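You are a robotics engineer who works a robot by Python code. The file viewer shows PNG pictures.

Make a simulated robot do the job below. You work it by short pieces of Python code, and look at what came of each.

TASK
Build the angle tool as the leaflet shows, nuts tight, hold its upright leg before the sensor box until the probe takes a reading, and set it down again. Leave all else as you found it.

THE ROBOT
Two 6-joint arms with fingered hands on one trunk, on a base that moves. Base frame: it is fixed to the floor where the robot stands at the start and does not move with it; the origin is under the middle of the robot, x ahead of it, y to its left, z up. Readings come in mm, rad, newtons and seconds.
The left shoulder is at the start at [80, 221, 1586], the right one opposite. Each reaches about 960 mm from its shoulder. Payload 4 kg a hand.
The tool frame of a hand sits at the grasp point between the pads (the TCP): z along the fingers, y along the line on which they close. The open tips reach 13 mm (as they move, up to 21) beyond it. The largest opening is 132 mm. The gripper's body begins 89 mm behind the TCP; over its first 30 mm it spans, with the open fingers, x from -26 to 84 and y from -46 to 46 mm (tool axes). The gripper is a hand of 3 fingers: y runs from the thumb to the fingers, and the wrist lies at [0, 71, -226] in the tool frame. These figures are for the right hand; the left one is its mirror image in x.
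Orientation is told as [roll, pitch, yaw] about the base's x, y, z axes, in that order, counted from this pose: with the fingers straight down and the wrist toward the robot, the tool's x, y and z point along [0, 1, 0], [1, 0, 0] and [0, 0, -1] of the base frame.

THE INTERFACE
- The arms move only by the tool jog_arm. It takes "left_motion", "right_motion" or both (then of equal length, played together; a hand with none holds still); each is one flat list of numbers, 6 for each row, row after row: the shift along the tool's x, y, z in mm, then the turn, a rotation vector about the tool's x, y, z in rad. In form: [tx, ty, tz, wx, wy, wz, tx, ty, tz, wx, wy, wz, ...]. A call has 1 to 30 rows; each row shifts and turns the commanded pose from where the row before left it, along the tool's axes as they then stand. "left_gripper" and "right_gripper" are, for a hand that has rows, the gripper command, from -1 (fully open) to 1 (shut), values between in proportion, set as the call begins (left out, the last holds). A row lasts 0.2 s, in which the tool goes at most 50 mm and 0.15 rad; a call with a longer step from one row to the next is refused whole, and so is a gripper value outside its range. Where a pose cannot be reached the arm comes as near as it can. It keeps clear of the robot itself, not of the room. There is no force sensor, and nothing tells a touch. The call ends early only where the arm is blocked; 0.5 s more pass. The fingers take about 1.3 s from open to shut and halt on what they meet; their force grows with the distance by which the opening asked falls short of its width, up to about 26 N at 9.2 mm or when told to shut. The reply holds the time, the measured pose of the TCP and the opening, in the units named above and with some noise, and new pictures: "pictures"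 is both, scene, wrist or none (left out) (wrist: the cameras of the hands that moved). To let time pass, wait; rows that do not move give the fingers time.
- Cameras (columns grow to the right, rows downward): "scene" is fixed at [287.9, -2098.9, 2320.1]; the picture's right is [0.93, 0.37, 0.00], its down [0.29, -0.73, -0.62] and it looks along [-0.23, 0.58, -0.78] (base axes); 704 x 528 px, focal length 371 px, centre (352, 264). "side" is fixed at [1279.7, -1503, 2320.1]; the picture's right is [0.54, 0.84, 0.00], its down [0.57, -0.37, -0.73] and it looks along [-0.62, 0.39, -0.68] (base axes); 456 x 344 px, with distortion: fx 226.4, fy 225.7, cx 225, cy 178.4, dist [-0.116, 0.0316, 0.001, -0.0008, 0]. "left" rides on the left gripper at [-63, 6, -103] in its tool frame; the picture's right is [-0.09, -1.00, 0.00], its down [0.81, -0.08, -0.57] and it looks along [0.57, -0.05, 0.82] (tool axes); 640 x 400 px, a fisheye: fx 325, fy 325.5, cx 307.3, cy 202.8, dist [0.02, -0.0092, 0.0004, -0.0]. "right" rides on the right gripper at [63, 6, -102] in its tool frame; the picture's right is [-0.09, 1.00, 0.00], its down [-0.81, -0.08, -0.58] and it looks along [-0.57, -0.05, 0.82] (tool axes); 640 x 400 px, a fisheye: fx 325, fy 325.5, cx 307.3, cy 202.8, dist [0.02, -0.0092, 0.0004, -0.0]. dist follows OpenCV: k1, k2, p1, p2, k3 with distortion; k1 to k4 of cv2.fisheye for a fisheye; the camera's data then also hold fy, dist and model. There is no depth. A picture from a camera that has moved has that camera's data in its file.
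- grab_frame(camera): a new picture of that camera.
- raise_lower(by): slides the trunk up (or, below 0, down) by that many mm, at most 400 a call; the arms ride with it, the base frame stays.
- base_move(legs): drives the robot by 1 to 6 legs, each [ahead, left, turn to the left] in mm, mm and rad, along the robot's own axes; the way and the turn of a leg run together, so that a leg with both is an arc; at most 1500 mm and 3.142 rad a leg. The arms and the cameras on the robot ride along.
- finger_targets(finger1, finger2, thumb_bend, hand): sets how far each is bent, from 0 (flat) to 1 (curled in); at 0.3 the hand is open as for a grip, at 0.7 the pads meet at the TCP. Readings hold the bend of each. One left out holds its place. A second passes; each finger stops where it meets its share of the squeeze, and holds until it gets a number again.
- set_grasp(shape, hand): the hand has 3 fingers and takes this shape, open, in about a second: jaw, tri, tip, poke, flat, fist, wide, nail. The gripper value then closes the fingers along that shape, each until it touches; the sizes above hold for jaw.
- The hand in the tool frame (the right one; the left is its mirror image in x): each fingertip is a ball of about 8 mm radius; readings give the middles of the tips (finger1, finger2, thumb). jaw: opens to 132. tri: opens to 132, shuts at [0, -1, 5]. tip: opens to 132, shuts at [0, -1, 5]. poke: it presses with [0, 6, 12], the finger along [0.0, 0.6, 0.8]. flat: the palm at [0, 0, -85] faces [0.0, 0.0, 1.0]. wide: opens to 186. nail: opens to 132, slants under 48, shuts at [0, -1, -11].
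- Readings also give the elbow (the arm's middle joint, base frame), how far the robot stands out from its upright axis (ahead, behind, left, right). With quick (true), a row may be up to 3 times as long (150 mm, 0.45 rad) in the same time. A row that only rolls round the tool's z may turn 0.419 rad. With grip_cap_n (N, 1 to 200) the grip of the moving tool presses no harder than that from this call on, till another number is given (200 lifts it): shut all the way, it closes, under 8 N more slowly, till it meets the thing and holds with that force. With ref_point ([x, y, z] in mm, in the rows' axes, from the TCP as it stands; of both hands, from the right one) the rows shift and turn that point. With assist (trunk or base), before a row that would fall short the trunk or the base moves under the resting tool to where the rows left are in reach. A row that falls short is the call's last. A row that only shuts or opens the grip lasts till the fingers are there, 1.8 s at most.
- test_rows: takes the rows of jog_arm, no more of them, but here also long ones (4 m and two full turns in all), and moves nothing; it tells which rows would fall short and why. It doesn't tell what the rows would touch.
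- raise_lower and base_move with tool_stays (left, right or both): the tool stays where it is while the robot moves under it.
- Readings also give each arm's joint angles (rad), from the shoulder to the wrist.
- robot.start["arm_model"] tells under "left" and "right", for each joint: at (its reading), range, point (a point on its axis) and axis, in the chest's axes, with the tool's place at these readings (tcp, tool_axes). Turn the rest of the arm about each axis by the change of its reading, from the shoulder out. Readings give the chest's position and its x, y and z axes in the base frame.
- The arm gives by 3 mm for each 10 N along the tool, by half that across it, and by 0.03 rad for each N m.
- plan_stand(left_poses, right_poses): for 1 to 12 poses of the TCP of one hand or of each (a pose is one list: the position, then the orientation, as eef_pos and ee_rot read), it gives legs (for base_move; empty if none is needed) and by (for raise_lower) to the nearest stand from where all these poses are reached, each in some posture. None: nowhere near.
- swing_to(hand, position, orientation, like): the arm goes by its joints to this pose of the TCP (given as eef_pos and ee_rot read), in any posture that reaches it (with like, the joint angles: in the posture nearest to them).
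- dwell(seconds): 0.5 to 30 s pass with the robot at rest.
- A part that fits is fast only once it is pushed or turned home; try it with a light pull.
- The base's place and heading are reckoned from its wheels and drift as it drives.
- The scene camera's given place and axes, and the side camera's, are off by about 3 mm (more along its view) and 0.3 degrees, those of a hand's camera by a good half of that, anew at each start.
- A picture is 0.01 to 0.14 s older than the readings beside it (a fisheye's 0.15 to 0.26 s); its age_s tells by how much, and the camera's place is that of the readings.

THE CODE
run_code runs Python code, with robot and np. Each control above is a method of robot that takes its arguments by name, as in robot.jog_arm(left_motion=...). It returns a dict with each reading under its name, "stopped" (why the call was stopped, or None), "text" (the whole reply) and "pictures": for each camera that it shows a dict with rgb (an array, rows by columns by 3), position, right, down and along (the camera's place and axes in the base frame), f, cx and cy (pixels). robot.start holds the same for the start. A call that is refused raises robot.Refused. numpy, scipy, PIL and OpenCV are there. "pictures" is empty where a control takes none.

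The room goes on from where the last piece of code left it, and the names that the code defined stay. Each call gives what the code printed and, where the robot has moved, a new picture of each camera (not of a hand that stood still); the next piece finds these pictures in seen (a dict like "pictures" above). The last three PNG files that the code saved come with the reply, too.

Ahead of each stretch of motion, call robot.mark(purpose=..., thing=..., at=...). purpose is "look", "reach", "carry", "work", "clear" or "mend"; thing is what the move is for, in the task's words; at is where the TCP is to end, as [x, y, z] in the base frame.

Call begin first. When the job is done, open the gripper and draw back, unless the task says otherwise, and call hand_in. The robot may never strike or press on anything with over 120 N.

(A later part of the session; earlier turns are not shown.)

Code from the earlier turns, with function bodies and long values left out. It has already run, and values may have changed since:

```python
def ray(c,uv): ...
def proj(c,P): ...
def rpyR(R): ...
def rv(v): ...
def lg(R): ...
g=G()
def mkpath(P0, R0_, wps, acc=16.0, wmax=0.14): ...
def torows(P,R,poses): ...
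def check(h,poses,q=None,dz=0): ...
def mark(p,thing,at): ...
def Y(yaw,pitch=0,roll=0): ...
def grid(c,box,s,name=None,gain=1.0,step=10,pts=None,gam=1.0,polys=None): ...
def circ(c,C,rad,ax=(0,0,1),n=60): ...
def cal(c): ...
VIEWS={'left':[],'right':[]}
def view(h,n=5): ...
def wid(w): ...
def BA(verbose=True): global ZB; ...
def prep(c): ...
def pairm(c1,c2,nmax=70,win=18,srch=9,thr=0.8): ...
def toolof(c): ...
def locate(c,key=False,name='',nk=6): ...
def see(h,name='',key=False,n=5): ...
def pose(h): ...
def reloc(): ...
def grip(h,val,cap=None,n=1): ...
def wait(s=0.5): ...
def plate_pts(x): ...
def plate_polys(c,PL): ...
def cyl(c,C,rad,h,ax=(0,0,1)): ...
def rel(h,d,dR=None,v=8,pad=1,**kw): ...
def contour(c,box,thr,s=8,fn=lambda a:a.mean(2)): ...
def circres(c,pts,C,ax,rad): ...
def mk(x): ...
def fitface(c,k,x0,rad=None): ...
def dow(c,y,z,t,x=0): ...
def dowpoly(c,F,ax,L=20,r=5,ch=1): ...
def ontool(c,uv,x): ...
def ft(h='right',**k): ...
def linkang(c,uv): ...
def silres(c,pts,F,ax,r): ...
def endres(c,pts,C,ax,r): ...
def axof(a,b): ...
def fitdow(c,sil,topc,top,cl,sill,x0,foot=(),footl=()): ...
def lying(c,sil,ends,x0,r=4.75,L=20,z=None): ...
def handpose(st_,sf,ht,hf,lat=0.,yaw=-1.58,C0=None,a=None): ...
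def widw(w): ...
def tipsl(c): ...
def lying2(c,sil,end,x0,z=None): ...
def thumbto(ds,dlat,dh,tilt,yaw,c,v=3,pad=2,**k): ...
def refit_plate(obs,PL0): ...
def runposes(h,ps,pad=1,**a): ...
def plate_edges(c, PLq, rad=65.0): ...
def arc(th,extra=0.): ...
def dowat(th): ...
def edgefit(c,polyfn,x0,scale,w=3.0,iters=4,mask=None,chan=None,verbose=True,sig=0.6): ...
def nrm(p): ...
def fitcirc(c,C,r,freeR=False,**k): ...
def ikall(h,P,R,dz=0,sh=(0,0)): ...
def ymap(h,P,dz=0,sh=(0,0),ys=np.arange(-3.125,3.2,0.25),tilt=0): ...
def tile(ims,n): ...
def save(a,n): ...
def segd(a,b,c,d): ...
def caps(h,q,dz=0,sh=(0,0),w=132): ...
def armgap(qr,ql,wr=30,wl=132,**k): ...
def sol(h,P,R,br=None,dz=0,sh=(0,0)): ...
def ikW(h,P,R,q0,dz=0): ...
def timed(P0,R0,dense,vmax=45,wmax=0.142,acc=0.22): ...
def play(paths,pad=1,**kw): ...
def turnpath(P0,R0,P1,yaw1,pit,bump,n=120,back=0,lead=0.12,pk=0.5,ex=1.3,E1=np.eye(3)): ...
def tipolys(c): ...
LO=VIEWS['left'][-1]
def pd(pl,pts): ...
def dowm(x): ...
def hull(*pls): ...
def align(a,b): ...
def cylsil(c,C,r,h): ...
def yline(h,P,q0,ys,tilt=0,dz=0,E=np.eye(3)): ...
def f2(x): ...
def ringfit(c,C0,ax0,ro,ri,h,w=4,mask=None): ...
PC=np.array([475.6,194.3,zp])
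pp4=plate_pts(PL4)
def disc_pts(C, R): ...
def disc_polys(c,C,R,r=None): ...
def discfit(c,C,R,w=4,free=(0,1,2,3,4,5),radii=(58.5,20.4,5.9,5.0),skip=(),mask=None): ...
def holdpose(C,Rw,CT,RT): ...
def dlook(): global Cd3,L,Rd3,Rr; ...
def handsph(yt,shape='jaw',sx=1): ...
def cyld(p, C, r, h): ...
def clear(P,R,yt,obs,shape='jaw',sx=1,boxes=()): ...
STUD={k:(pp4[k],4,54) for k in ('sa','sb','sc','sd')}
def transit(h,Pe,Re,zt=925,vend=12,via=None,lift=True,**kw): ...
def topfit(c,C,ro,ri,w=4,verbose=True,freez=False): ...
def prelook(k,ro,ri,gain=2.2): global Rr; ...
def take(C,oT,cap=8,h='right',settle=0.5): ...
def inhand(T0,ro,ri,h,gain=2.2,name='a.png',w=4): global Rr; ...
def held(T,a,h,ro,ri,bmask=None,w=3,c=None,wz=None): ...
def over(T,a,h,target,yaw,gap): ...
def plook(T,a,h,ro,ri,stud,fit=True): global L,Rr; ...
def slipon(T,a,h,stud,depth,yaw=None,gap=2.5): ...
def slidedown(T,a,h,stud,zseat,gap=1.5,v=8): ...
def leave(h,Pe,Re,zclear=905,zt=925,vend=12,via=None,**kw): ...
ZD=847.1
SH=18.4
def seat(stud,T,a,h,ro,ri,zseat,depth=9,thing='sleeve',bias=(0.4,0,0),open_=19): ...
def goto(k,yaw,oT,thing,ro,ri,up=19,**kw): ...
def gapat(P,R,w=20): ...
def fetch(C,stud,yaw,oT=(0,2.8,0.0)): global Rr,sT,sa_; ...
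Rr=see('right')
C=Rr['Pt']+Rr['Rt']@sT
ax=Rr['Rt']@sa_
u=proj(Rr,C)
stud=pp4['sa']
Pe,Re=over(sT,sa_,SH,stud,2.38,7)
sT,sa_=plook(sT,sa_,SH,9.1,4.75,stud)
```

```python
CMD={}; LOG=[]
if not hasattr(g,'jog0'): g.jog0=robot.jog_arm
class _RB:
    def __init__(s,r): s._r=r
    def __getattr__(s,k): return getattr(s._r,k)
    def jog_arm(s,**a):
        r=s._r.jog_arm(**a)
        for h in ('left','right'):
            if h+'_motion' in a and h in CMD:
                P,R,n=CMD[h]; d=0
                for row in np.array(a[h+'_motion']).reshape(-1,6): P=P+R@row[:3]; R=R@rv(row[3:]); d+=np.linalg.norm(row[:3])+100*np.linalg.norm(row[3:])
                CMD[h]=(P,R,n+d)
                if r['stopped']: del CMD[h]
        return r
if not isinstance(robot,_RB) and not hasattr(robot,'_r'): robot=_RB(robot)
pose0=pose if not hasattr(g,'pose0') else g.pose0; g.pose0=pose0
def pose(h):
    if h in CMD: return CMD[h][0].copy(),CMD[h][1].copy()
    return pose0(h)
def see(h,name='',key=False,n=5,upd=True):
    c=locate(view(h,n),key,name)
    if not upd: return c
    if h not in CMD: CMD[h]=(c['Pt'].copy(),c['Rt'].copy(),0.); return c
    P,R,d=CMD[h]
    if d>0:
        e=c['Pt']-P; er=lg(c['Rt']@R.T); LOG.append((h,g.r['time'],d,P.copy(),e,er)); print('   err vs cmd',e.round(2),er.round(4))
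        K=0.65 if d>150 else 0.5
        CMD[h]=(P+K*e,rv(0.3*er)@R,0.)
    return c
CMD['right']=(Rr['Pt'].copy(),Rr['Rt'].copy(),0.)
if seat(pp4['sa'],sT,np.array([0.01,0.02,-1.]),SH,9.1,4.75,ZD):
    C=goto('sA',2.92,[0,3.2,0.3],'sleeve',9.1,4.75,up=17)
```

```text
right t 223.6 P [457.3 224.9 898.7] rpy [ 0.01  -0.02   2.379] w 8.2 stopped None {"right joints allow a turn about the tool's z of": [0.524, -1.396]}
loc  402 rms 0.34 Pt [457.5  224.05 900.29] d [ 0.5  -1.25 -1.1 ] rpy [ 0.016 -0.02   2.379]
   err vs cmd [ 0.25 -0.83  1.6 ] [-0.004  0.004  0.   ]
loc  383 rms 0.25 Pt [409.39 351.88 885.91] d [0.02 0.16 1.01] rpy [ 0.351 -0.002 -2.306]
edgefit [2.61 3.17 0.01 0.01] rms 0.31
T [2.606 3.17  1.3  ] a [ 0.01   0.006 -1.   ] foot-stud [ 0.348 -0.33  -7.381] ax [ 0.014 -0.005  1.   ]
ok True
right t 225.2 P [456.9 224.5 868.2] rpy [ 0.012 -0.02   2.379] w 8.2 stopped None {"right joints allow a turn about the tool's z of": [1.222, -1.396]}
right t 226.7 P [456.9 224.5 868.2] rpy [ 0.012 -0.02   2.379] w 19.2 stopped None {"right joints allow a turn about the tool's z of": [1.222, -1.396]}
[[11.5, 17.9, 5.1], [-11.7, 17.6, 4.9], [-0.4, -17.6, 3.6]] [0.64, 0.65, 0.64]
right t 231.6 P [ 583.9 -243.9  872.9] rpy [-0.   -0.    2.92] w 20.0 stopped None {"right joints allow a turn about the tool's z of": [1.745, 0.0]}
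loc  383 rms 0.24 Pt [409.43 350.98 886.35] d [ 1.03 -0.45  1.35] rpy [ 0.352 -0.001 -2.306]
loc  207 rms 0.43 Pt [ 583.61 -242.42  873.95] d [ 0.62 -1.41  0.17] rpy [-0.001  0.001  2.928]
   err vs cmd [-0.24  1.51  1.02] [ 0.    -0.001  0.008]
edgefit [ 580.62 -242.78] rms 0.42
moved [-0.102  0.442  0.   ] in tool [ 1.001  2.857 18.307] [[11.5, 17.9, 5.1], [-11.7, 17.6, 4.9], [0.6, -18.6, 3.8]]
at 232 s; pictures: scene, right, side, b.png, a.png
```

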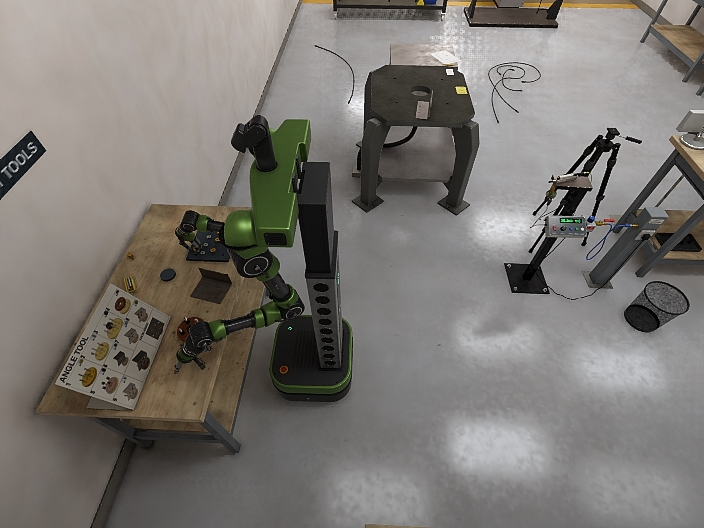

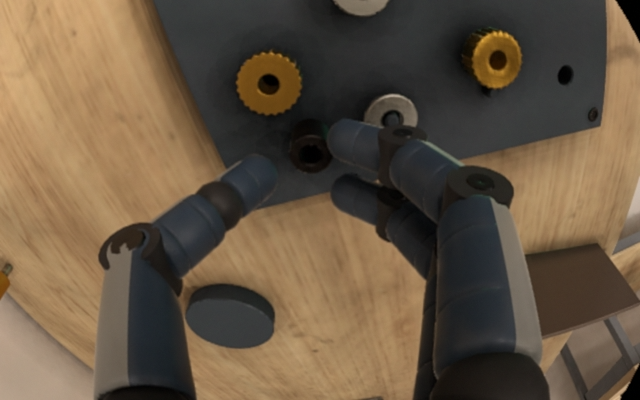

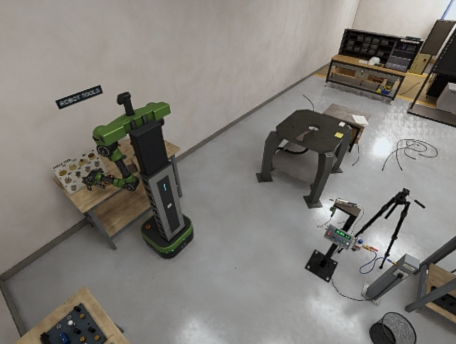

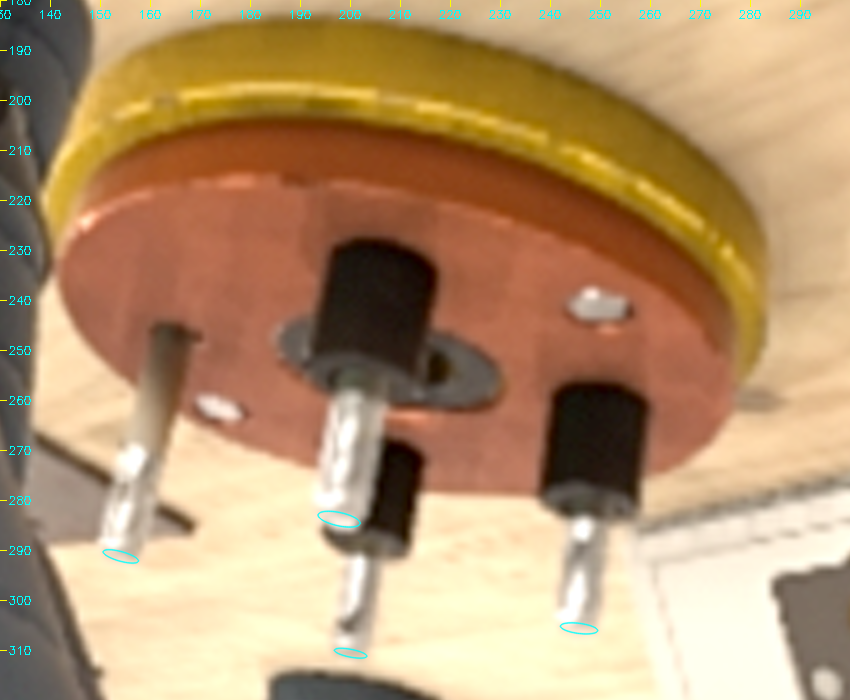

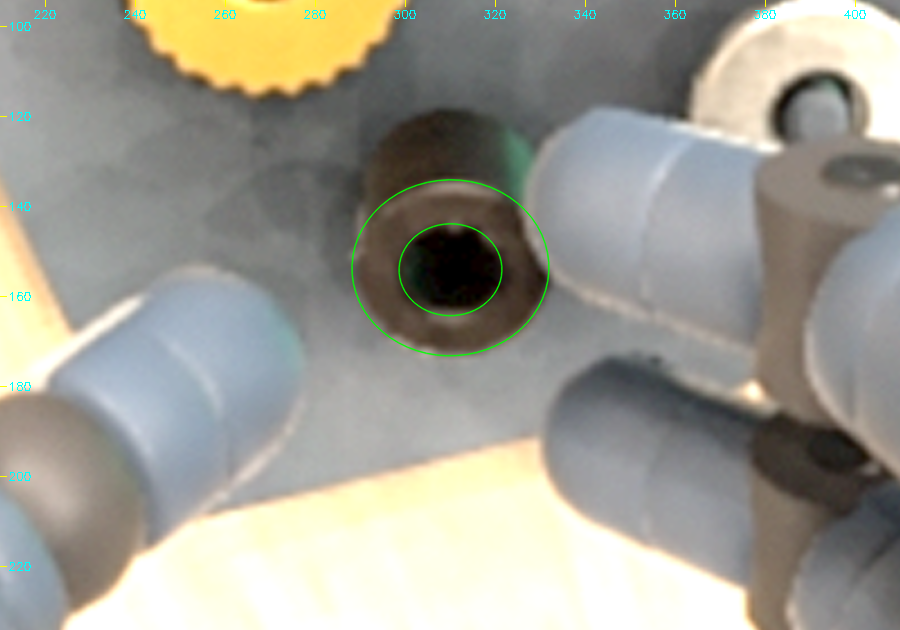

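```python
def st(h):
    P,R=pose0(h); r=g.r; e=(P-CMD[h][0]).round(1) if h in CMD else ''
    print(h,'t',r['time'],'P',P.round(1),'e',e,'rpy',rpyR(R).round(3),'w',r[h+'_grip_width'],'stopped',r['stopped'])
def fetch(C,stud,yaw,oT=(0,2.8,0.0)):
    global sT,sa_,Rr
    take(C,oT,settle=0)
    Rr=see('right',upd=False); z=Rr['Pt'][2]-C[2]
    Cn=topfit(Rr,C,9.1,4.75,w=6); sT=Rr['Rt'].T@(Cn-Rr['Pt'])+[0.3,0,-0.6]
    print('in hand',sT, Rr['tips'].tolist())
    assert sT[2]<2.2 and abs(sT[0])<4
    sa_=np.array([0,0,-1.])
    Pe,Re=over(sT,sa_,SH,stud,yaw,7)
    mark('carry','sleeve',Pe-[0,0,46])
    transit('right',Pe,Re,zt=933,vend=10)
    sT,sa_=plook(sT,sa_,SH,9.1,4.75,stud)
print(gapat(np.r_[pp4['sd'][:2],935],Y(2.45)))
fetch(C,pp4['sd'],2.45,(0.2,3.6,0.4))
```

```text
(np.float64(0.15), (76, 1, 1))
right t 232.6 P [ 584.1 -242.9  856. ] e [  0.4   0.  -17.6] rpy [-0.003 -0.002  2.925] w 19.8 stopped None
right t 234.1 P [ 584.1 -242.9  856.1] e [  0.4   0.  -17.5] rpy [-0.003 -0.001  2.925] w 9.6 stopped None
[[12.0, 13.4, 4.8], [-11.8, 8.7, 4.8], [0.4, -15.1, 4.2]] [0.67, 0.7, 0.66]
loc  241 rms 0.40 Pt [ 584.09 -241.47  855.73] d [ 0.25  1.08 -0.77] rpy [-0.001  0.001  2.927]
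edgefit [ 579.79 -241.8 ] rms 0.53
in hand [ 1.537  4.128 -0.51 ] [[12.0, 13.4, 4.8], [-11.8, 8.7, 4.8], [0.4, -15.1, 4.2]]
right t 237.8 P [452.8 168.8 896.8] e [-130.9  411.7   23.2] rpy [-0.006  0.001  2.448] w 9.8 stopped None
loc  418 rms 0.31 Pt [453.66 169.11 896.69] d [ 0.91  0.12 -0.77] rpy [-0.004  0.003  2.446]
loc  384 rms 0.27 Pt [409.26 351.41 886.16] d [ 1.12 -0.45  1.4 ] rpy [ 0.352 -0.001 -2.306]
edgefit [1.38 4.27 0.07 0.13] rms 0.37
T [ 1.382  4.269 -0.51 ] a [ 0.065  0.128 -0.99 ] foot-stud [ 5.232  0.965 -9.1  ] ax [-0.144  0.031  0.989]
at 238 s; pictures: scene, right, side, a.png
```

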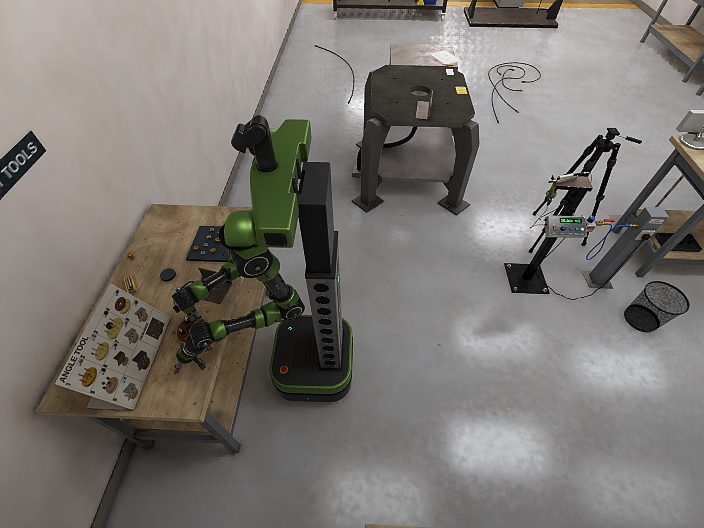

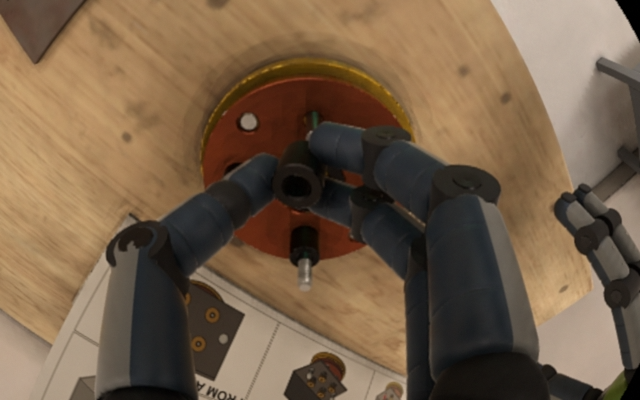

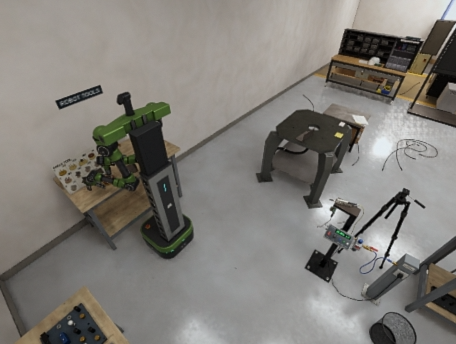

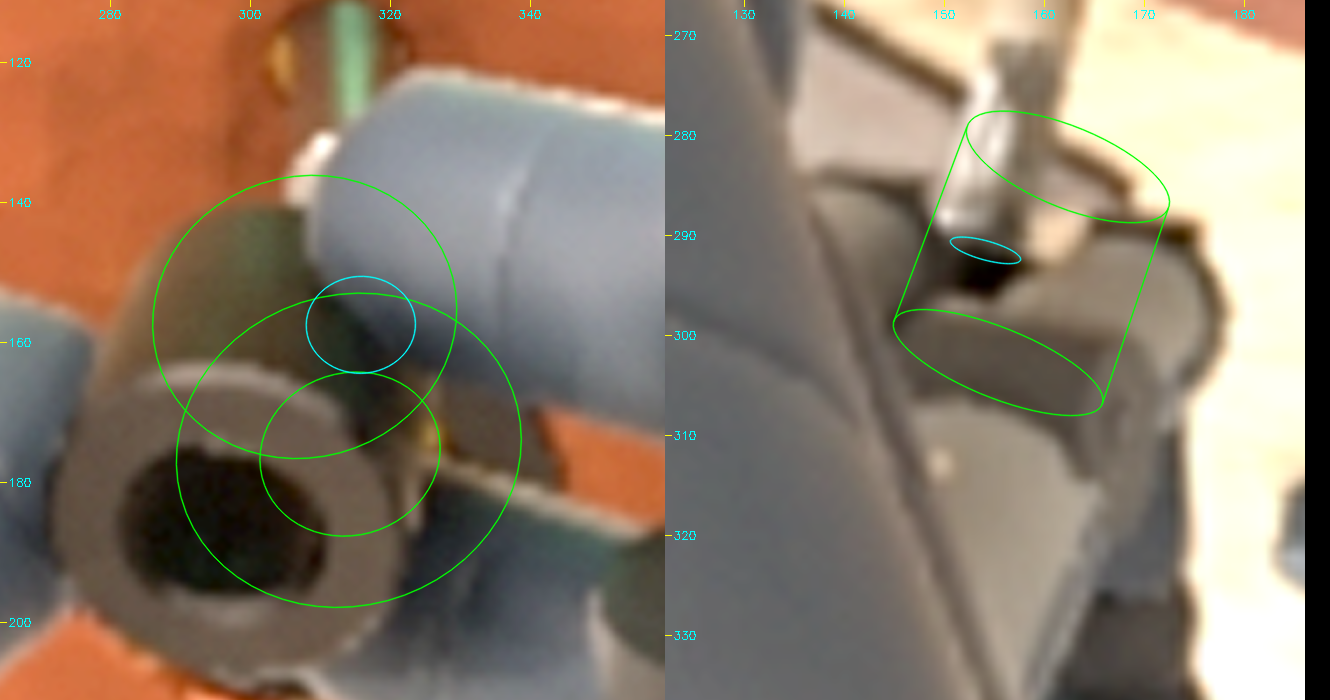

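```python
CMD.clear()
def jog(**a):
    rb=getattr(robot,'_r',robot); r=rb.jog_arm(**a); g.r=r
    for h in ('left','right'):
        if h+'_motion' in a and h in CMD:
            P,R,n=CMD[h]; d=0
            for row in np.array(a[h+'_motion']).reshape(-1,6): P=P+R@row[:3]; R=R@rv(row[3:]); d+=np.linalg.norm(row[:3])+100*np.linalg.norm(row[3:])
            CMD[h]=(P,R,n+d)
            if r['stopped']: del CMD[h]
    return r
def pose(h):
    P0,R0=pose0(h)
    if h in CMD:
        P,R,_=CMD[h]
        assert np.linalg.norm(P-P0)<g.tol and np.linalg.norm(lg(R@R0.T))<0.05,('cmd/meas differ',P-P0)
        return P.copy(),R.copy()
    return P0,R0
g.tol=6
def go(left=None,right=None,lg_=None,rg=None,dry=False,cap=None,pad=0,**kw):
    rows={}
    for h,w in (('left',left),('right',right)):
        if w is None: continue
        P,R=pose(h); ps=mkpath(P,R,w,**kw); rows[h]=torows(P,R,ps)
        if dry: print(h,len(ps),check(h,ps))
    if dry: return
    n=max(len(x) for x in rows.values())+pad
    for h in rows: rows[h]=np.r_[rows[h],np.zeros((n-len(rows[h]),6))]
    for k in range(0,n,30):
        a={h+'_motion':[round(float(x),5) for x in rows[h][k:k+30].ravel()] for h in rows}
        if lg_ is not None: a['left_gripper']=lg_
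        if rg is not None: a['right_gripper']=rg
        if cap is not None: a['grip_cap_n']=cap
        jog(**a)
        if g.r['stopped']: break
    for h in rows: st(h)
def grip(h,val,cap=None,n=1):
    a={h+'_motion':[0.]*6*n,h+'_gripper':val}
    if cap is not None: a['grip_cap_n']=cap
    jog(**a); st(h); print(g.r[h+'_fingertips'])
def runposes(h,ps,pad=1,**a):
    P,R=pose(h); rows=np.r_[torows(P,R,ps),np.zeros((pad,6))]
    jog(**{h+'_motion':[round(float(x),5) for x in rows.ravel()]},**a); st(h)
def play(paths,pad=1,**kw):
    rows={h:torows(*p) for h,p in paths.items()}; n=max(len(x) for x in rows.values())+pad
    for h in rows: rows[h]=np.r_[rows[h],np.zeros((n-len(rows[h]),6))]
    for k in range(0,n,30):
        jog(**{h+'_motion':[round(float(x),5) for x in rows[h][k:k+30].ravel()] for h in rows},**kw)
        if g.r['stopped']: break
    for h in rows: st(h)
print(type(robot))
Rr=see('right',n=8); L=see('left',n=8); print(Rr['tips'])
grid(Rr,(190,50,420,300),4,'a.png',1.8,gam=0.7,polys=[(circ(Rr,pp4[k_],3),(0,255,255)) for k_ in STUD]+[(circ(Rr,PC,64.5),(0,255,255))],step=20)
grid(L,(130,180,300,330),6,'b.png',1.6,gam=0.7,polys=[(circ(L,pp4[k_],3),(0,255,255)) for k_ in STUD])
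grid(Rr,(260,125,345,215),10,'c.png',2.2,gam=0.7)
```

```text
<class '__main__.Robot'>
loc  419 rms 0.31 Pt [453.66 169.11 896.7 ] d [ 0.91  0.12 -0.76] rpy [-0.004  0.003  2.446]
loc  384 rms 0.27 Pt [409.25 351.43 886.13] d [ 1.12 -0.43  1.37] rpy [ 0.352 -0.001 -2.306]
[[ 11.8  10.1   4.4]
 [-12.5   7.2   3.5]
 [  0.4 -15.1   4.2]]
at 238 s; pictures: a.png, b.png, c.png
```

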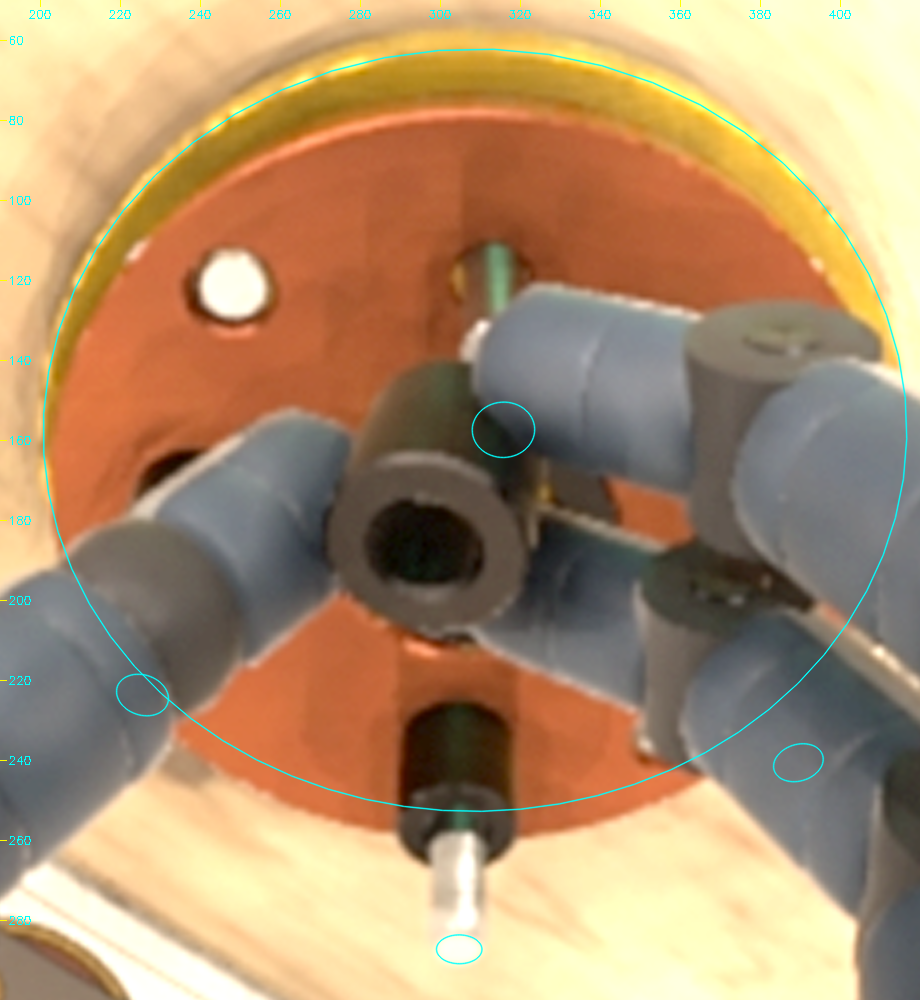

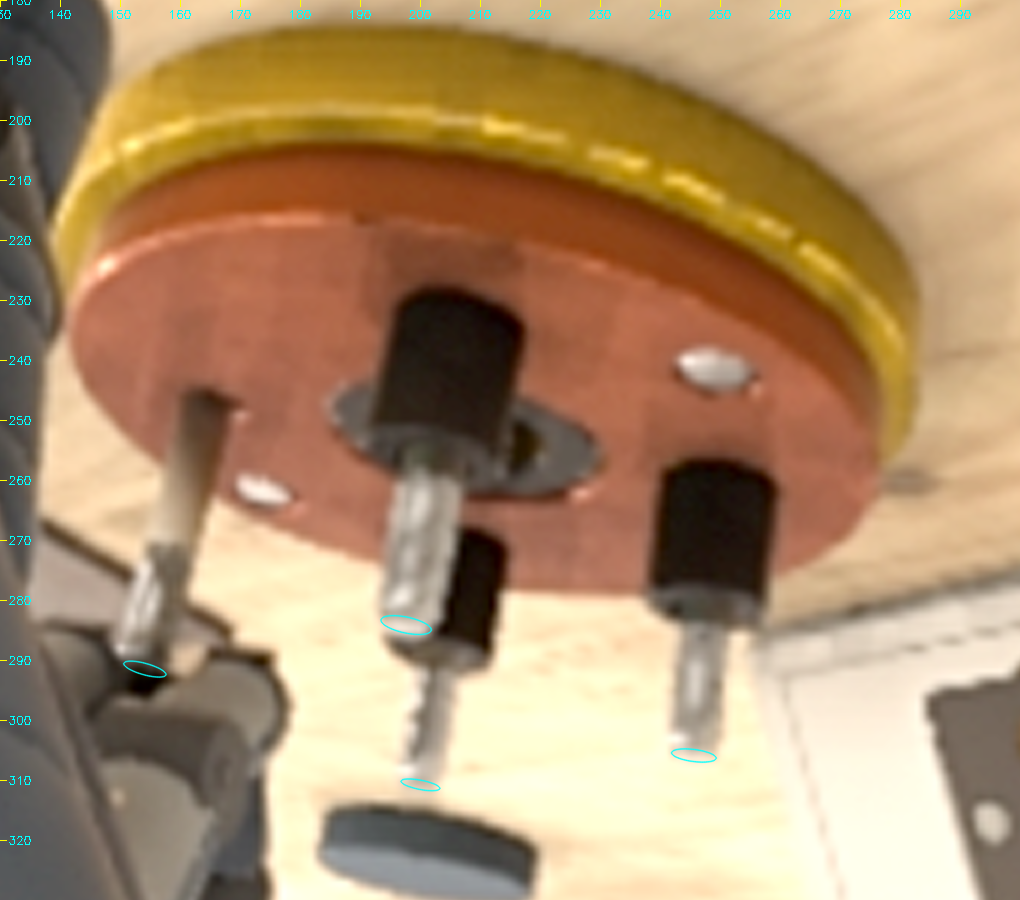

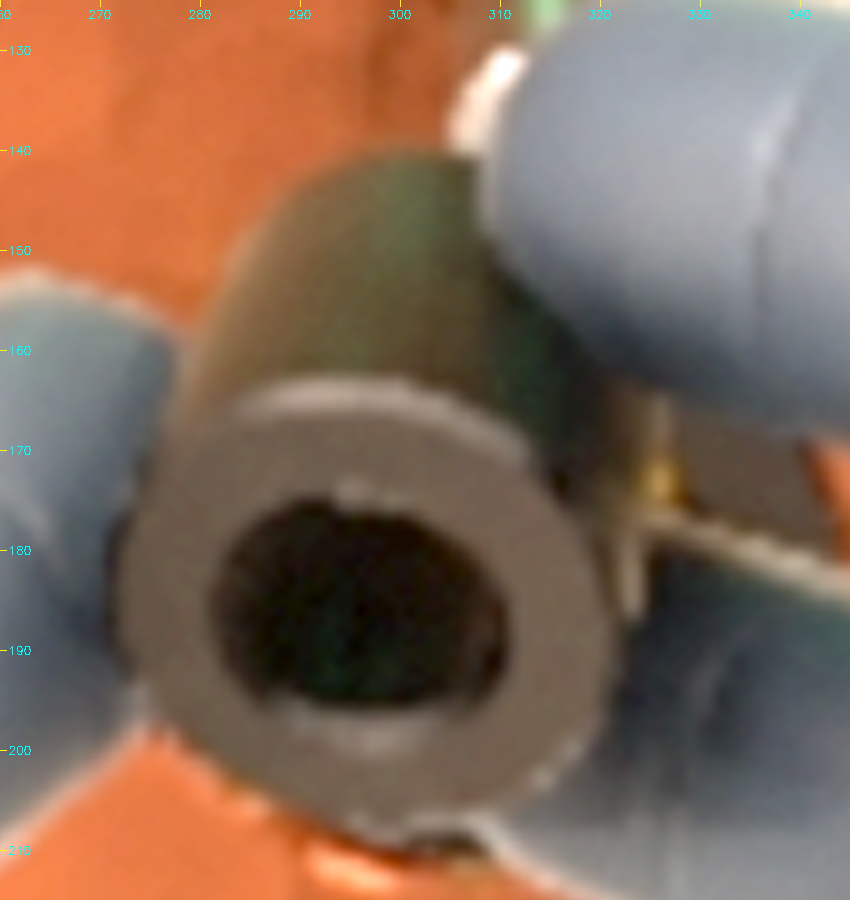

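```python
for z in (-8,-9.5,-11):
    p=Rr['Rt'].T@(Rr['position']-Rr['Pt']); d=Rr['Rt'].T@ray(Rr,(296.6,186)); T=p+d*(z-p[2])/d[2]
    T,a=held(T,np.array([0,-0.15,-1]),17.9,9.0,4.9); print(z,T,a,Rr['Pt']+Rr['Rt']@(T-18.4*a)-pp4['sd'])
mark('mend','sleeve',pose('right')[0]+[0,0,7])
rel('right',[0,0,7],v=4,pad=2)
Rr=see('right',n=8); print(Rr['tips'])
p=Rr['Rt'].T@(Rr['position']-Rr['Pt']); d=Rr['Rt'].T@ray(Rr,(296.6,186)); T=p+d*(-9.5-p[2])/d[2]
sT,sa_=plook(T,np.array([0,-0.15,-1]),17.9,9.0,4.9,pp4['sd'])
```

```text
edgefit [ 2.33 -2.19 -0.02 -0.18] rms 0.41
-8 [ 2.326 -2.186 -8.   ] [-0.016 -0.175 -0.984] [ 4.313 -1.465 -1.511]
edgefit [ 3.15 -2.04 -0.01 -0.17] rms 0.41
-9.5 [ 3.147 -2.039 -9.5  ] [-0.007 -0.17  -0.985] [ 3.842 -1.946 -0.032]
edgefit [ 3.98 -1.89 -0.   -0.17] rms 0.4
-11 [  3.982  -1.89  -11.   ] [-0.    -0.17  -0.986] [ 3.276 -2.4    1.462]
right t 239.2 P [451.3 168.3 902.7] e [-2.4 -0.8 -1. ] rpy [-0.005 -0.001  2.45 ] w 9.3 stopped None
loc  392 rms 0.28 Pt [452.46 168.11 902.5 ] d [ 1.36 -0.6  -0.53] rpy [-0.004  0.002  2.448]
   err vs cmd [-1.21 -1.   -1.19] [0.    0.001 0.002]
[[ 12.   11.7   5.5]
 [-12.3   7.7   5.6]
 [  0.4 -15.1   4.2]]
loc  391 rms 0.28 Pt [452.45 168.11 902.5 ] d [ 1.35 -0.61 -0.53] rpy [-0.004  0.002  2.448]
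loc  386 rms 0.26 Pt [409.4  351.83 886.04] d [ 0.43 -0.09  1.25] rpy [ 0.352 -0.001 -2.306]
edgefit [ 3.91 -0.2   0.02 -0.1 ] rms 0.4
T [ 3.908 -0.196 -9.5  ] a [ 0.023 -0.099 -0.995] foot-stud [ 2.11  -2.805  6.095] ax [ 0.058 -0.082  0.995]
at 239 s; pictures: scene, right, side, a.png
```

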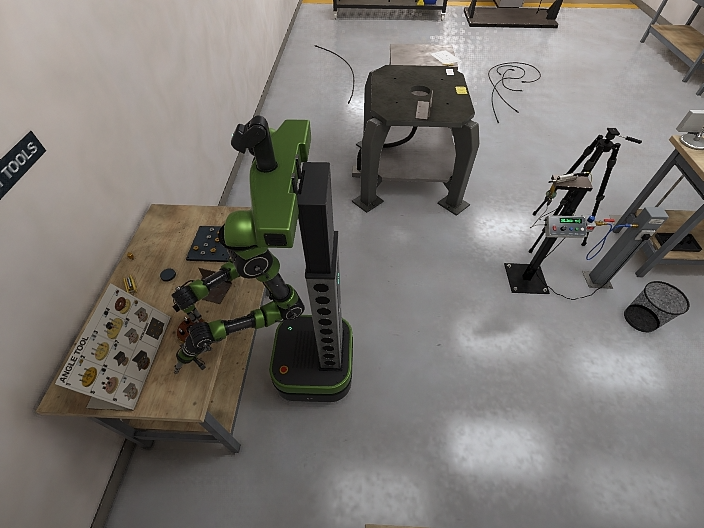

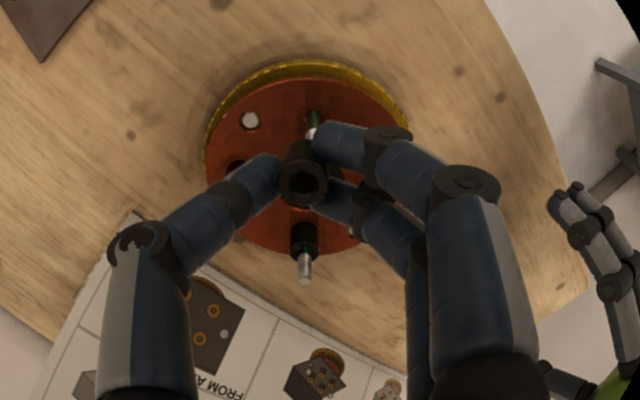

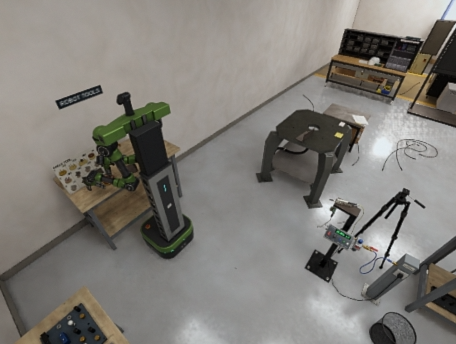

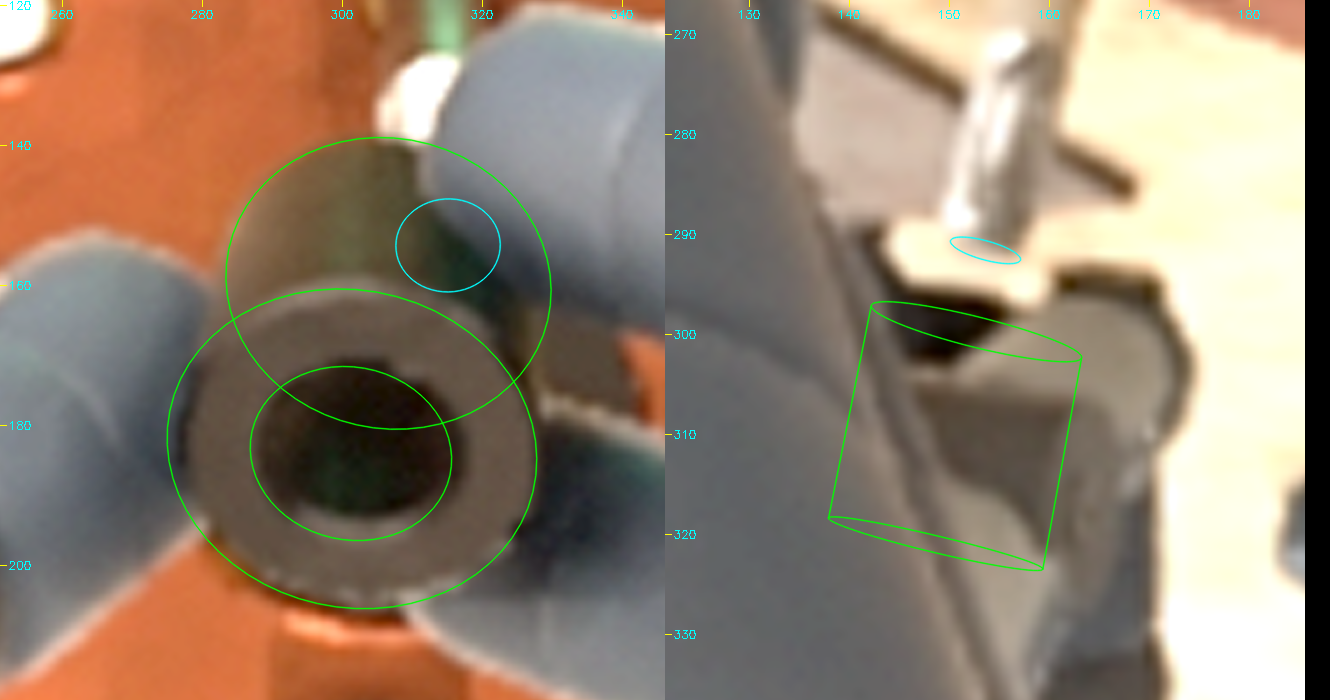

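```python
def atpx(c,uv,z):
    p=c['Rt'].T@(c['position']-c['Pt']); d=c['Rt'].T@ray(c,uv); return p+d*(z-p[2])/d[2]
sT,sa_=held(atpx(Rr,(302.6,181.7),-8),np.array([0.02,-0.08,-1]),17.9,8.9,4.9,w=2); print(sT,sa_)
stud=pp4['sd']
P1,R1=over(sT,sa_,SH,stud,2.45,2.0)
go(right=[(P1,R1,3)],pad=2)
sT,sa_=plook(sT,sa_,17.9,8.9,4.9,stud)
```

```text
edgefit [ 3.56  0.18  0.04 -0.07] rms 0.37
[ 3.563  0.176 -8.   ] [ 0.037 -0.067 -0.997]
right t 240.1 P [448.5 171.  901.4] e [-1.1 -0.3  1.1] rpy [0.037 0.057 2.451] w 9.3 stopped None
loc  391 rms 0.28 Pt [449.55 171.04 901.15] d [ 1.52 -0.47 -0.78] rpy [0.037 0.058 2.449]
   err vs cmd [ 0.   -0.26  0.77] [ 0.005  0.006 -0.002]
loc  384 rms 0.24 Pt [409.34 351.94 885.99] d [ 0.32 -0.08  1.19] rpy [ 0.352 -0.001 -2.306]
edgefit [ 3.56  0.16  0.04 -0.06] rms 0.38
T [ 3.56   0.159 -8.   ] a [ 0.041 -0.059 -0.997] foot-stud [ 0.105 -0.236  3.277] ax [-0.002 -0.004  1.   ]
at 240 s; pictures: scene, right, side, a.png
```

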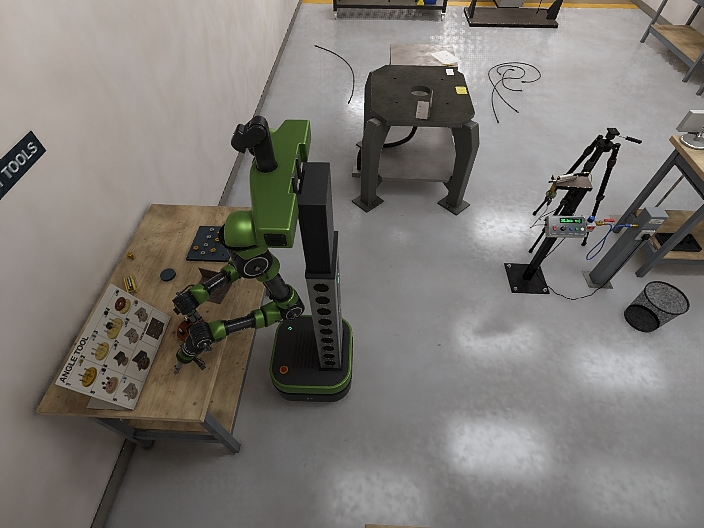

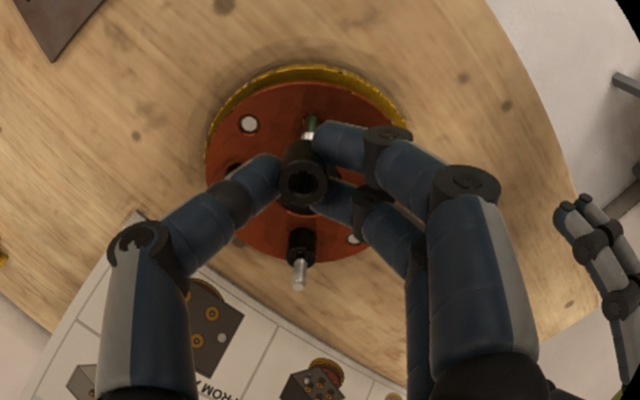

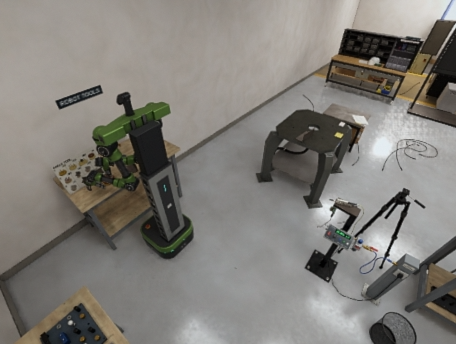

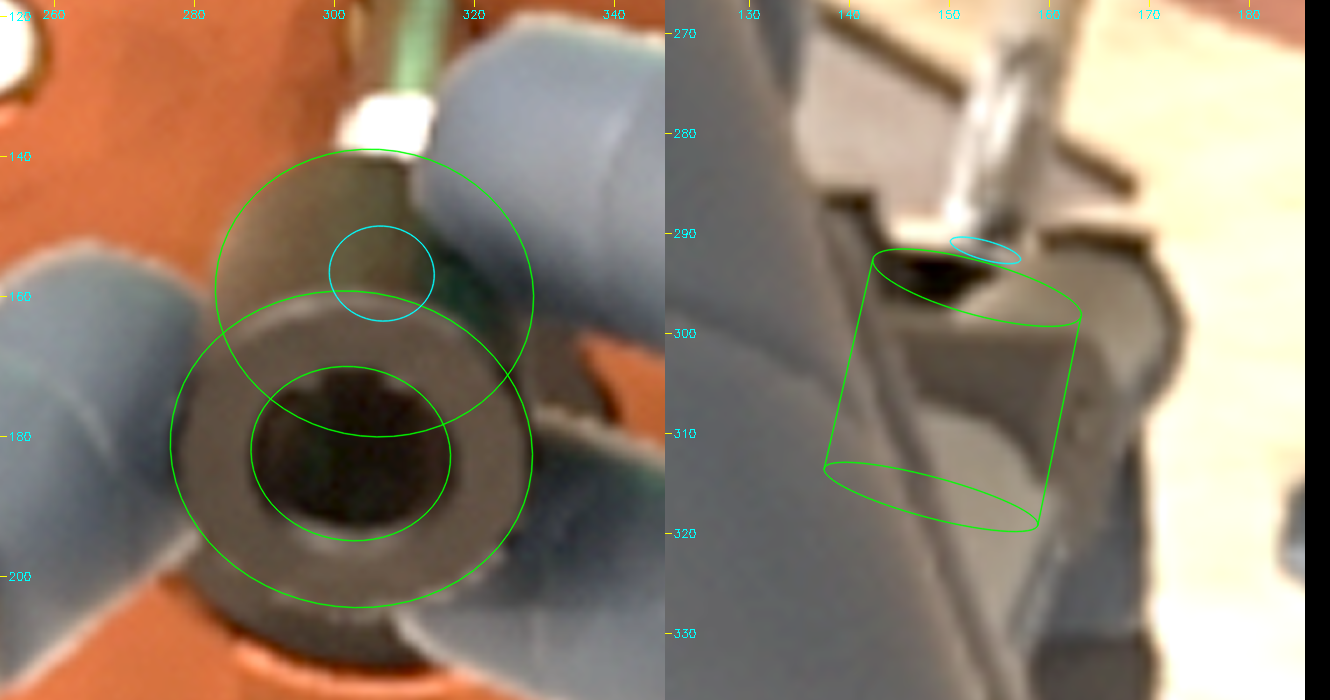

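```python
mark('carry','sleeve',np.r_[stud[:2],864])
rel('right',[0,0,-12],v=3.5,pad=2)
T3,a3=plook(sT,sa_,17.9,8.9,4.9,stud)
ok=np.linalg.norm(T3-sT)<1.5; print(ok)
if ok:
    slidedown(T3,a3,SH,stud,ZD,gap=6.5)
    mark('clear','sleeve',pose('right')[0]+[0,0,50]); grip('right',wid(22),cap=15,n=1)
    Rr=see('right'); L=see('left'); grid(L,(130,180,300,330),6,'b.png',1.6,gam=0.7,polys=[(circ(L,pp4[k_],3),(0,255,255)) for k_ in STUD])
```

```text
right t 241.6 P [448.8 171.2 888.6] e [-0.7  0.1 -0.2] rpy [0.038 0.058 2.452] w 9.0 stopped None
loc  386 rms 0.33 Pt [449.53 170.27 887.78] d [ 0.66 -1.45 -1.5 ] rpy [0.04 0.06 2.45]
   err vs cmd [-0.03 -0.9  -0.98] [ 0.001  0.004 -0.001]
loc  384 rms 0.26 Pt [409.43 351.83 885.98] d [ 0.45 -0.08  1.19] rpy [ 0.352 -0.001 -2.306]
edgefit [ 3.52  0.52  0.06 -0.06] rms 0.33
T [ 3.52  0.52 -8.  ] a [ 0.056 -0.062 -0.996] foot-stud [ -0.04   -0.533 -10.108] ax [-0.01  -0.014  1.   ]
True
right t 242.9 P [448.  170.5 864.1] e [-1.8 -0.5  0.1] rpy [0.037 0.058 2.449] w 9.8 stopped None
right t 244.0 P [448.5 168.8 863.1] e [-1.3 -2.3 -0.8] rpy [0.038 0.059 2.452] w 25.2 stopped None
[[11.8, 19.2, 4.7], [-11.8, 20.1, 4.4], [1.2, -20.0, 2.7]]
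loc  395 rms 0.33 Pt [448.75 168.58 863.14] d [ 0.4  -0.98  0.02] rpy [0.04  0.06  2.449]
   err vs cmd [-1.01 -2.48 -0.78] [-0.     0.003 -0.001]
loc  384 rms 0.27 Pt [409.33 351.56 886.19] d [ 0.29 -0.23  1.39] rpy [ 0.351 -0.001 -2.306]
at 244 s; pictures: scene, right, side, a.png, b.png
```

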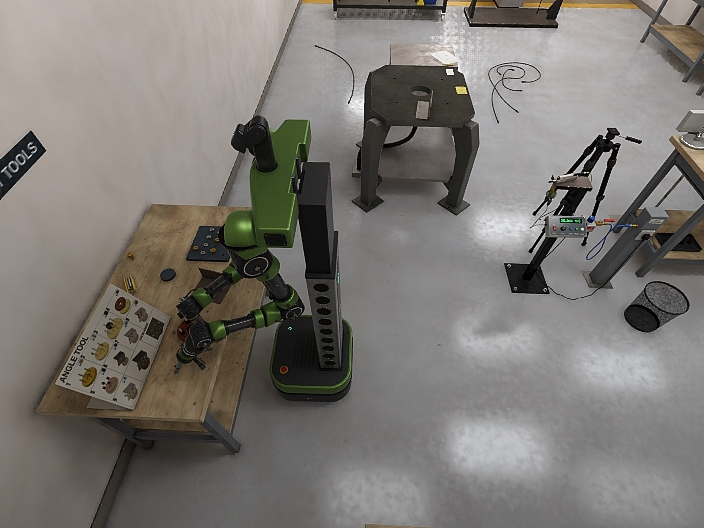

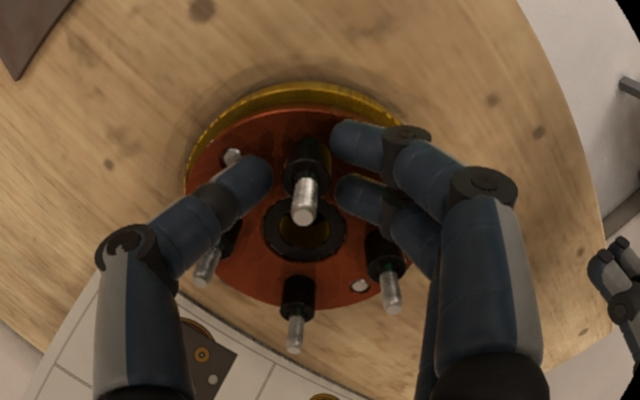

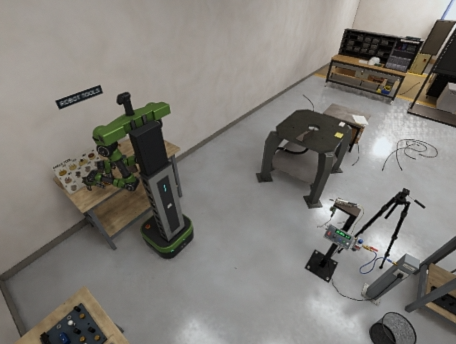

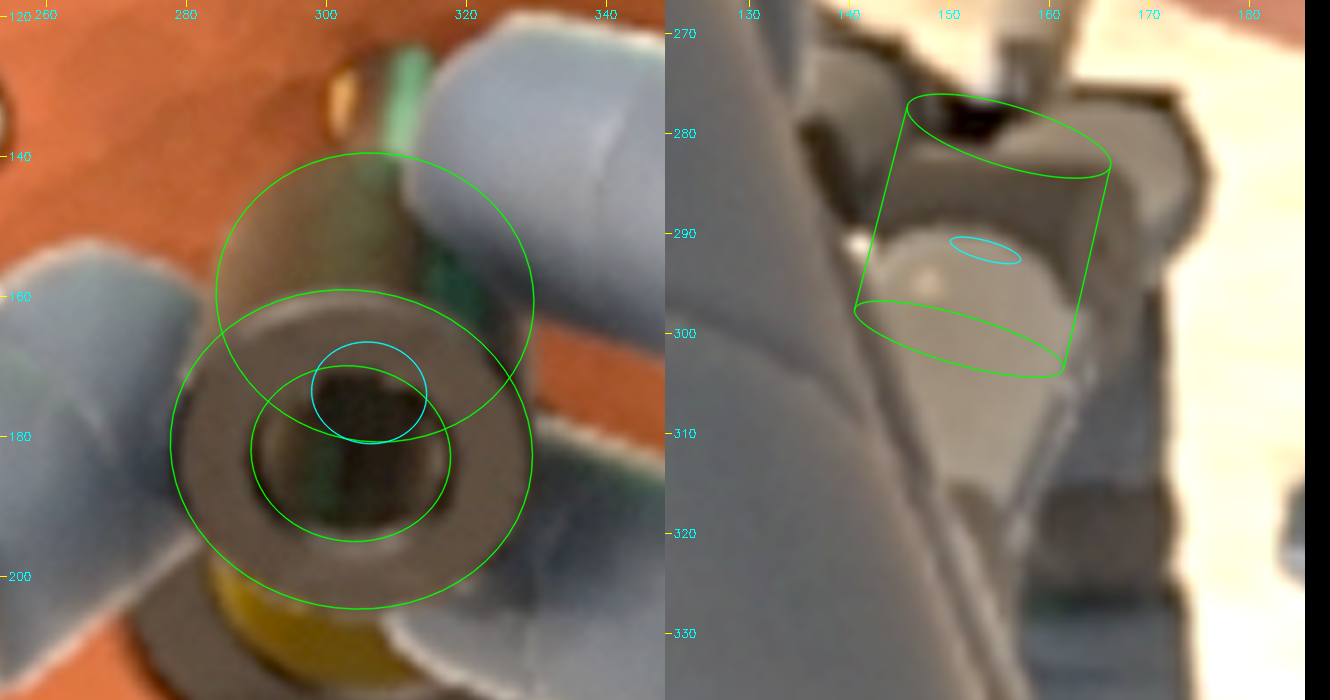

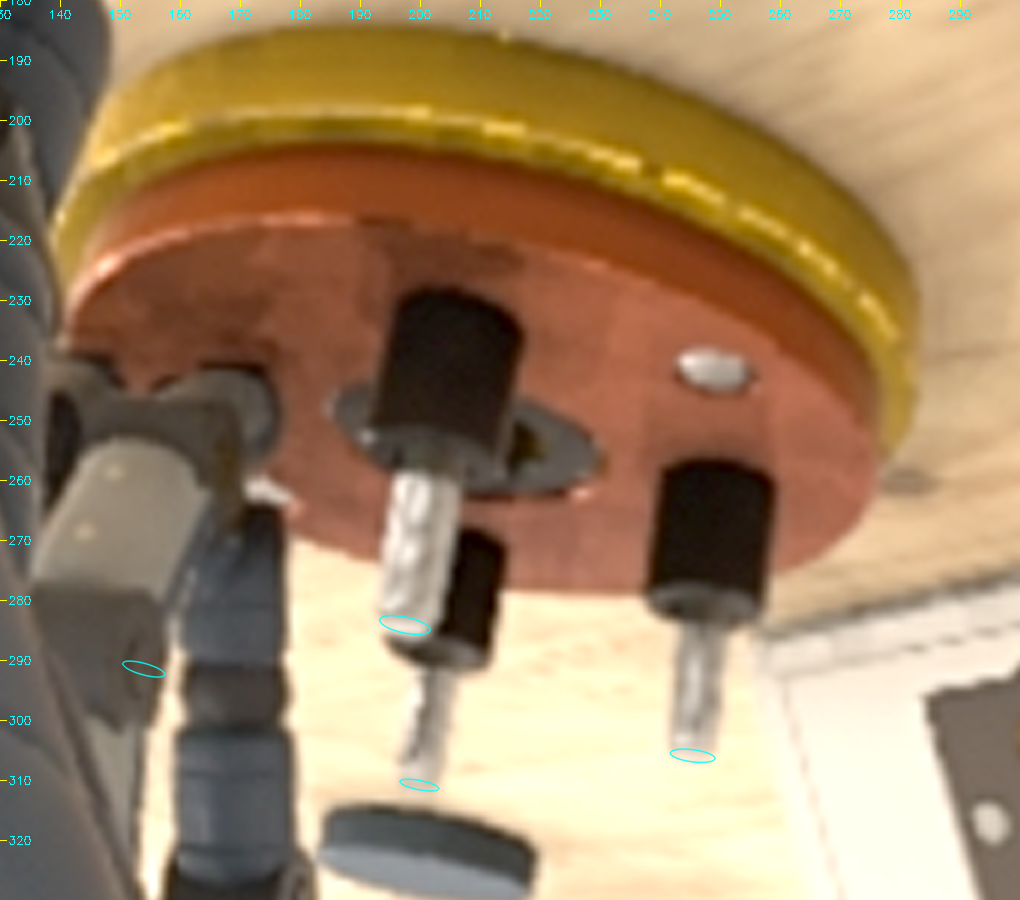

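```python
VR=VIEWS['right']; VL=VIEWS['left']
grid(VR[32],(380,0,640,300),3.3,'a.png',2.0,gam=0.7,step=20)
grid(VR[1],(0,0,260,300),3.3,'b.png',1.5,gam=0.7,step=20)
cD=[c for c in VR if c.get('t') and 168<c['t']<169][0]
ims=[grid(cD,(110,215,260,375),4,None,2,gam=0.8,step=20)[::-1,::-1],grid(LO,(270,260,420,400),4,None,2,gam=0.8,step=20)[::-1,::-1]]
save(tile(ims,2),'c.png')
for i,c in enumerate(VR):
    u=proj(c,[450,-30,826])
    if 20<u[0]<620 and 20<u[1]<380: print(i,c.get('t'),u.round(),end='; ')
for i,c in enumerate(VL[:6]): print('L',i,proj(c,[450,-30,826]).round())
```

```text
1 None [107. 103.]; 2 None [ 42. 149.]; 11 42.5 [605. 125.]; 32 75.6 [579. 116.]; 41 90.1 [585. 115.]; 42 90.9 [587. 119.]; 43 93.3 [586. 118.]; 44 94.6 [596. 114.]; 45 95.9 [604. 122.]; 46 98.3 [606. 122.]; 47 100.9 [571. 125.]; 48 108.2 [602. 173.]; 49 110.7 [586. 295.]; 50 112.0 [590. 300.]; 51 114.6 [590. 301.]; 52 116.1 [582. 288.]; 93 231.6 [512. 306.]; 94 234.1 [521. 320.]; L 0 [-46. -20.]
L 1 [ 42. -76.]
L 2 [159. 292.]
L 3 [135. 356.]
L 4 [141. 304.]
L 5 [141. 305.]
at 244 s; pictures: a.png, b.png, c.png
```

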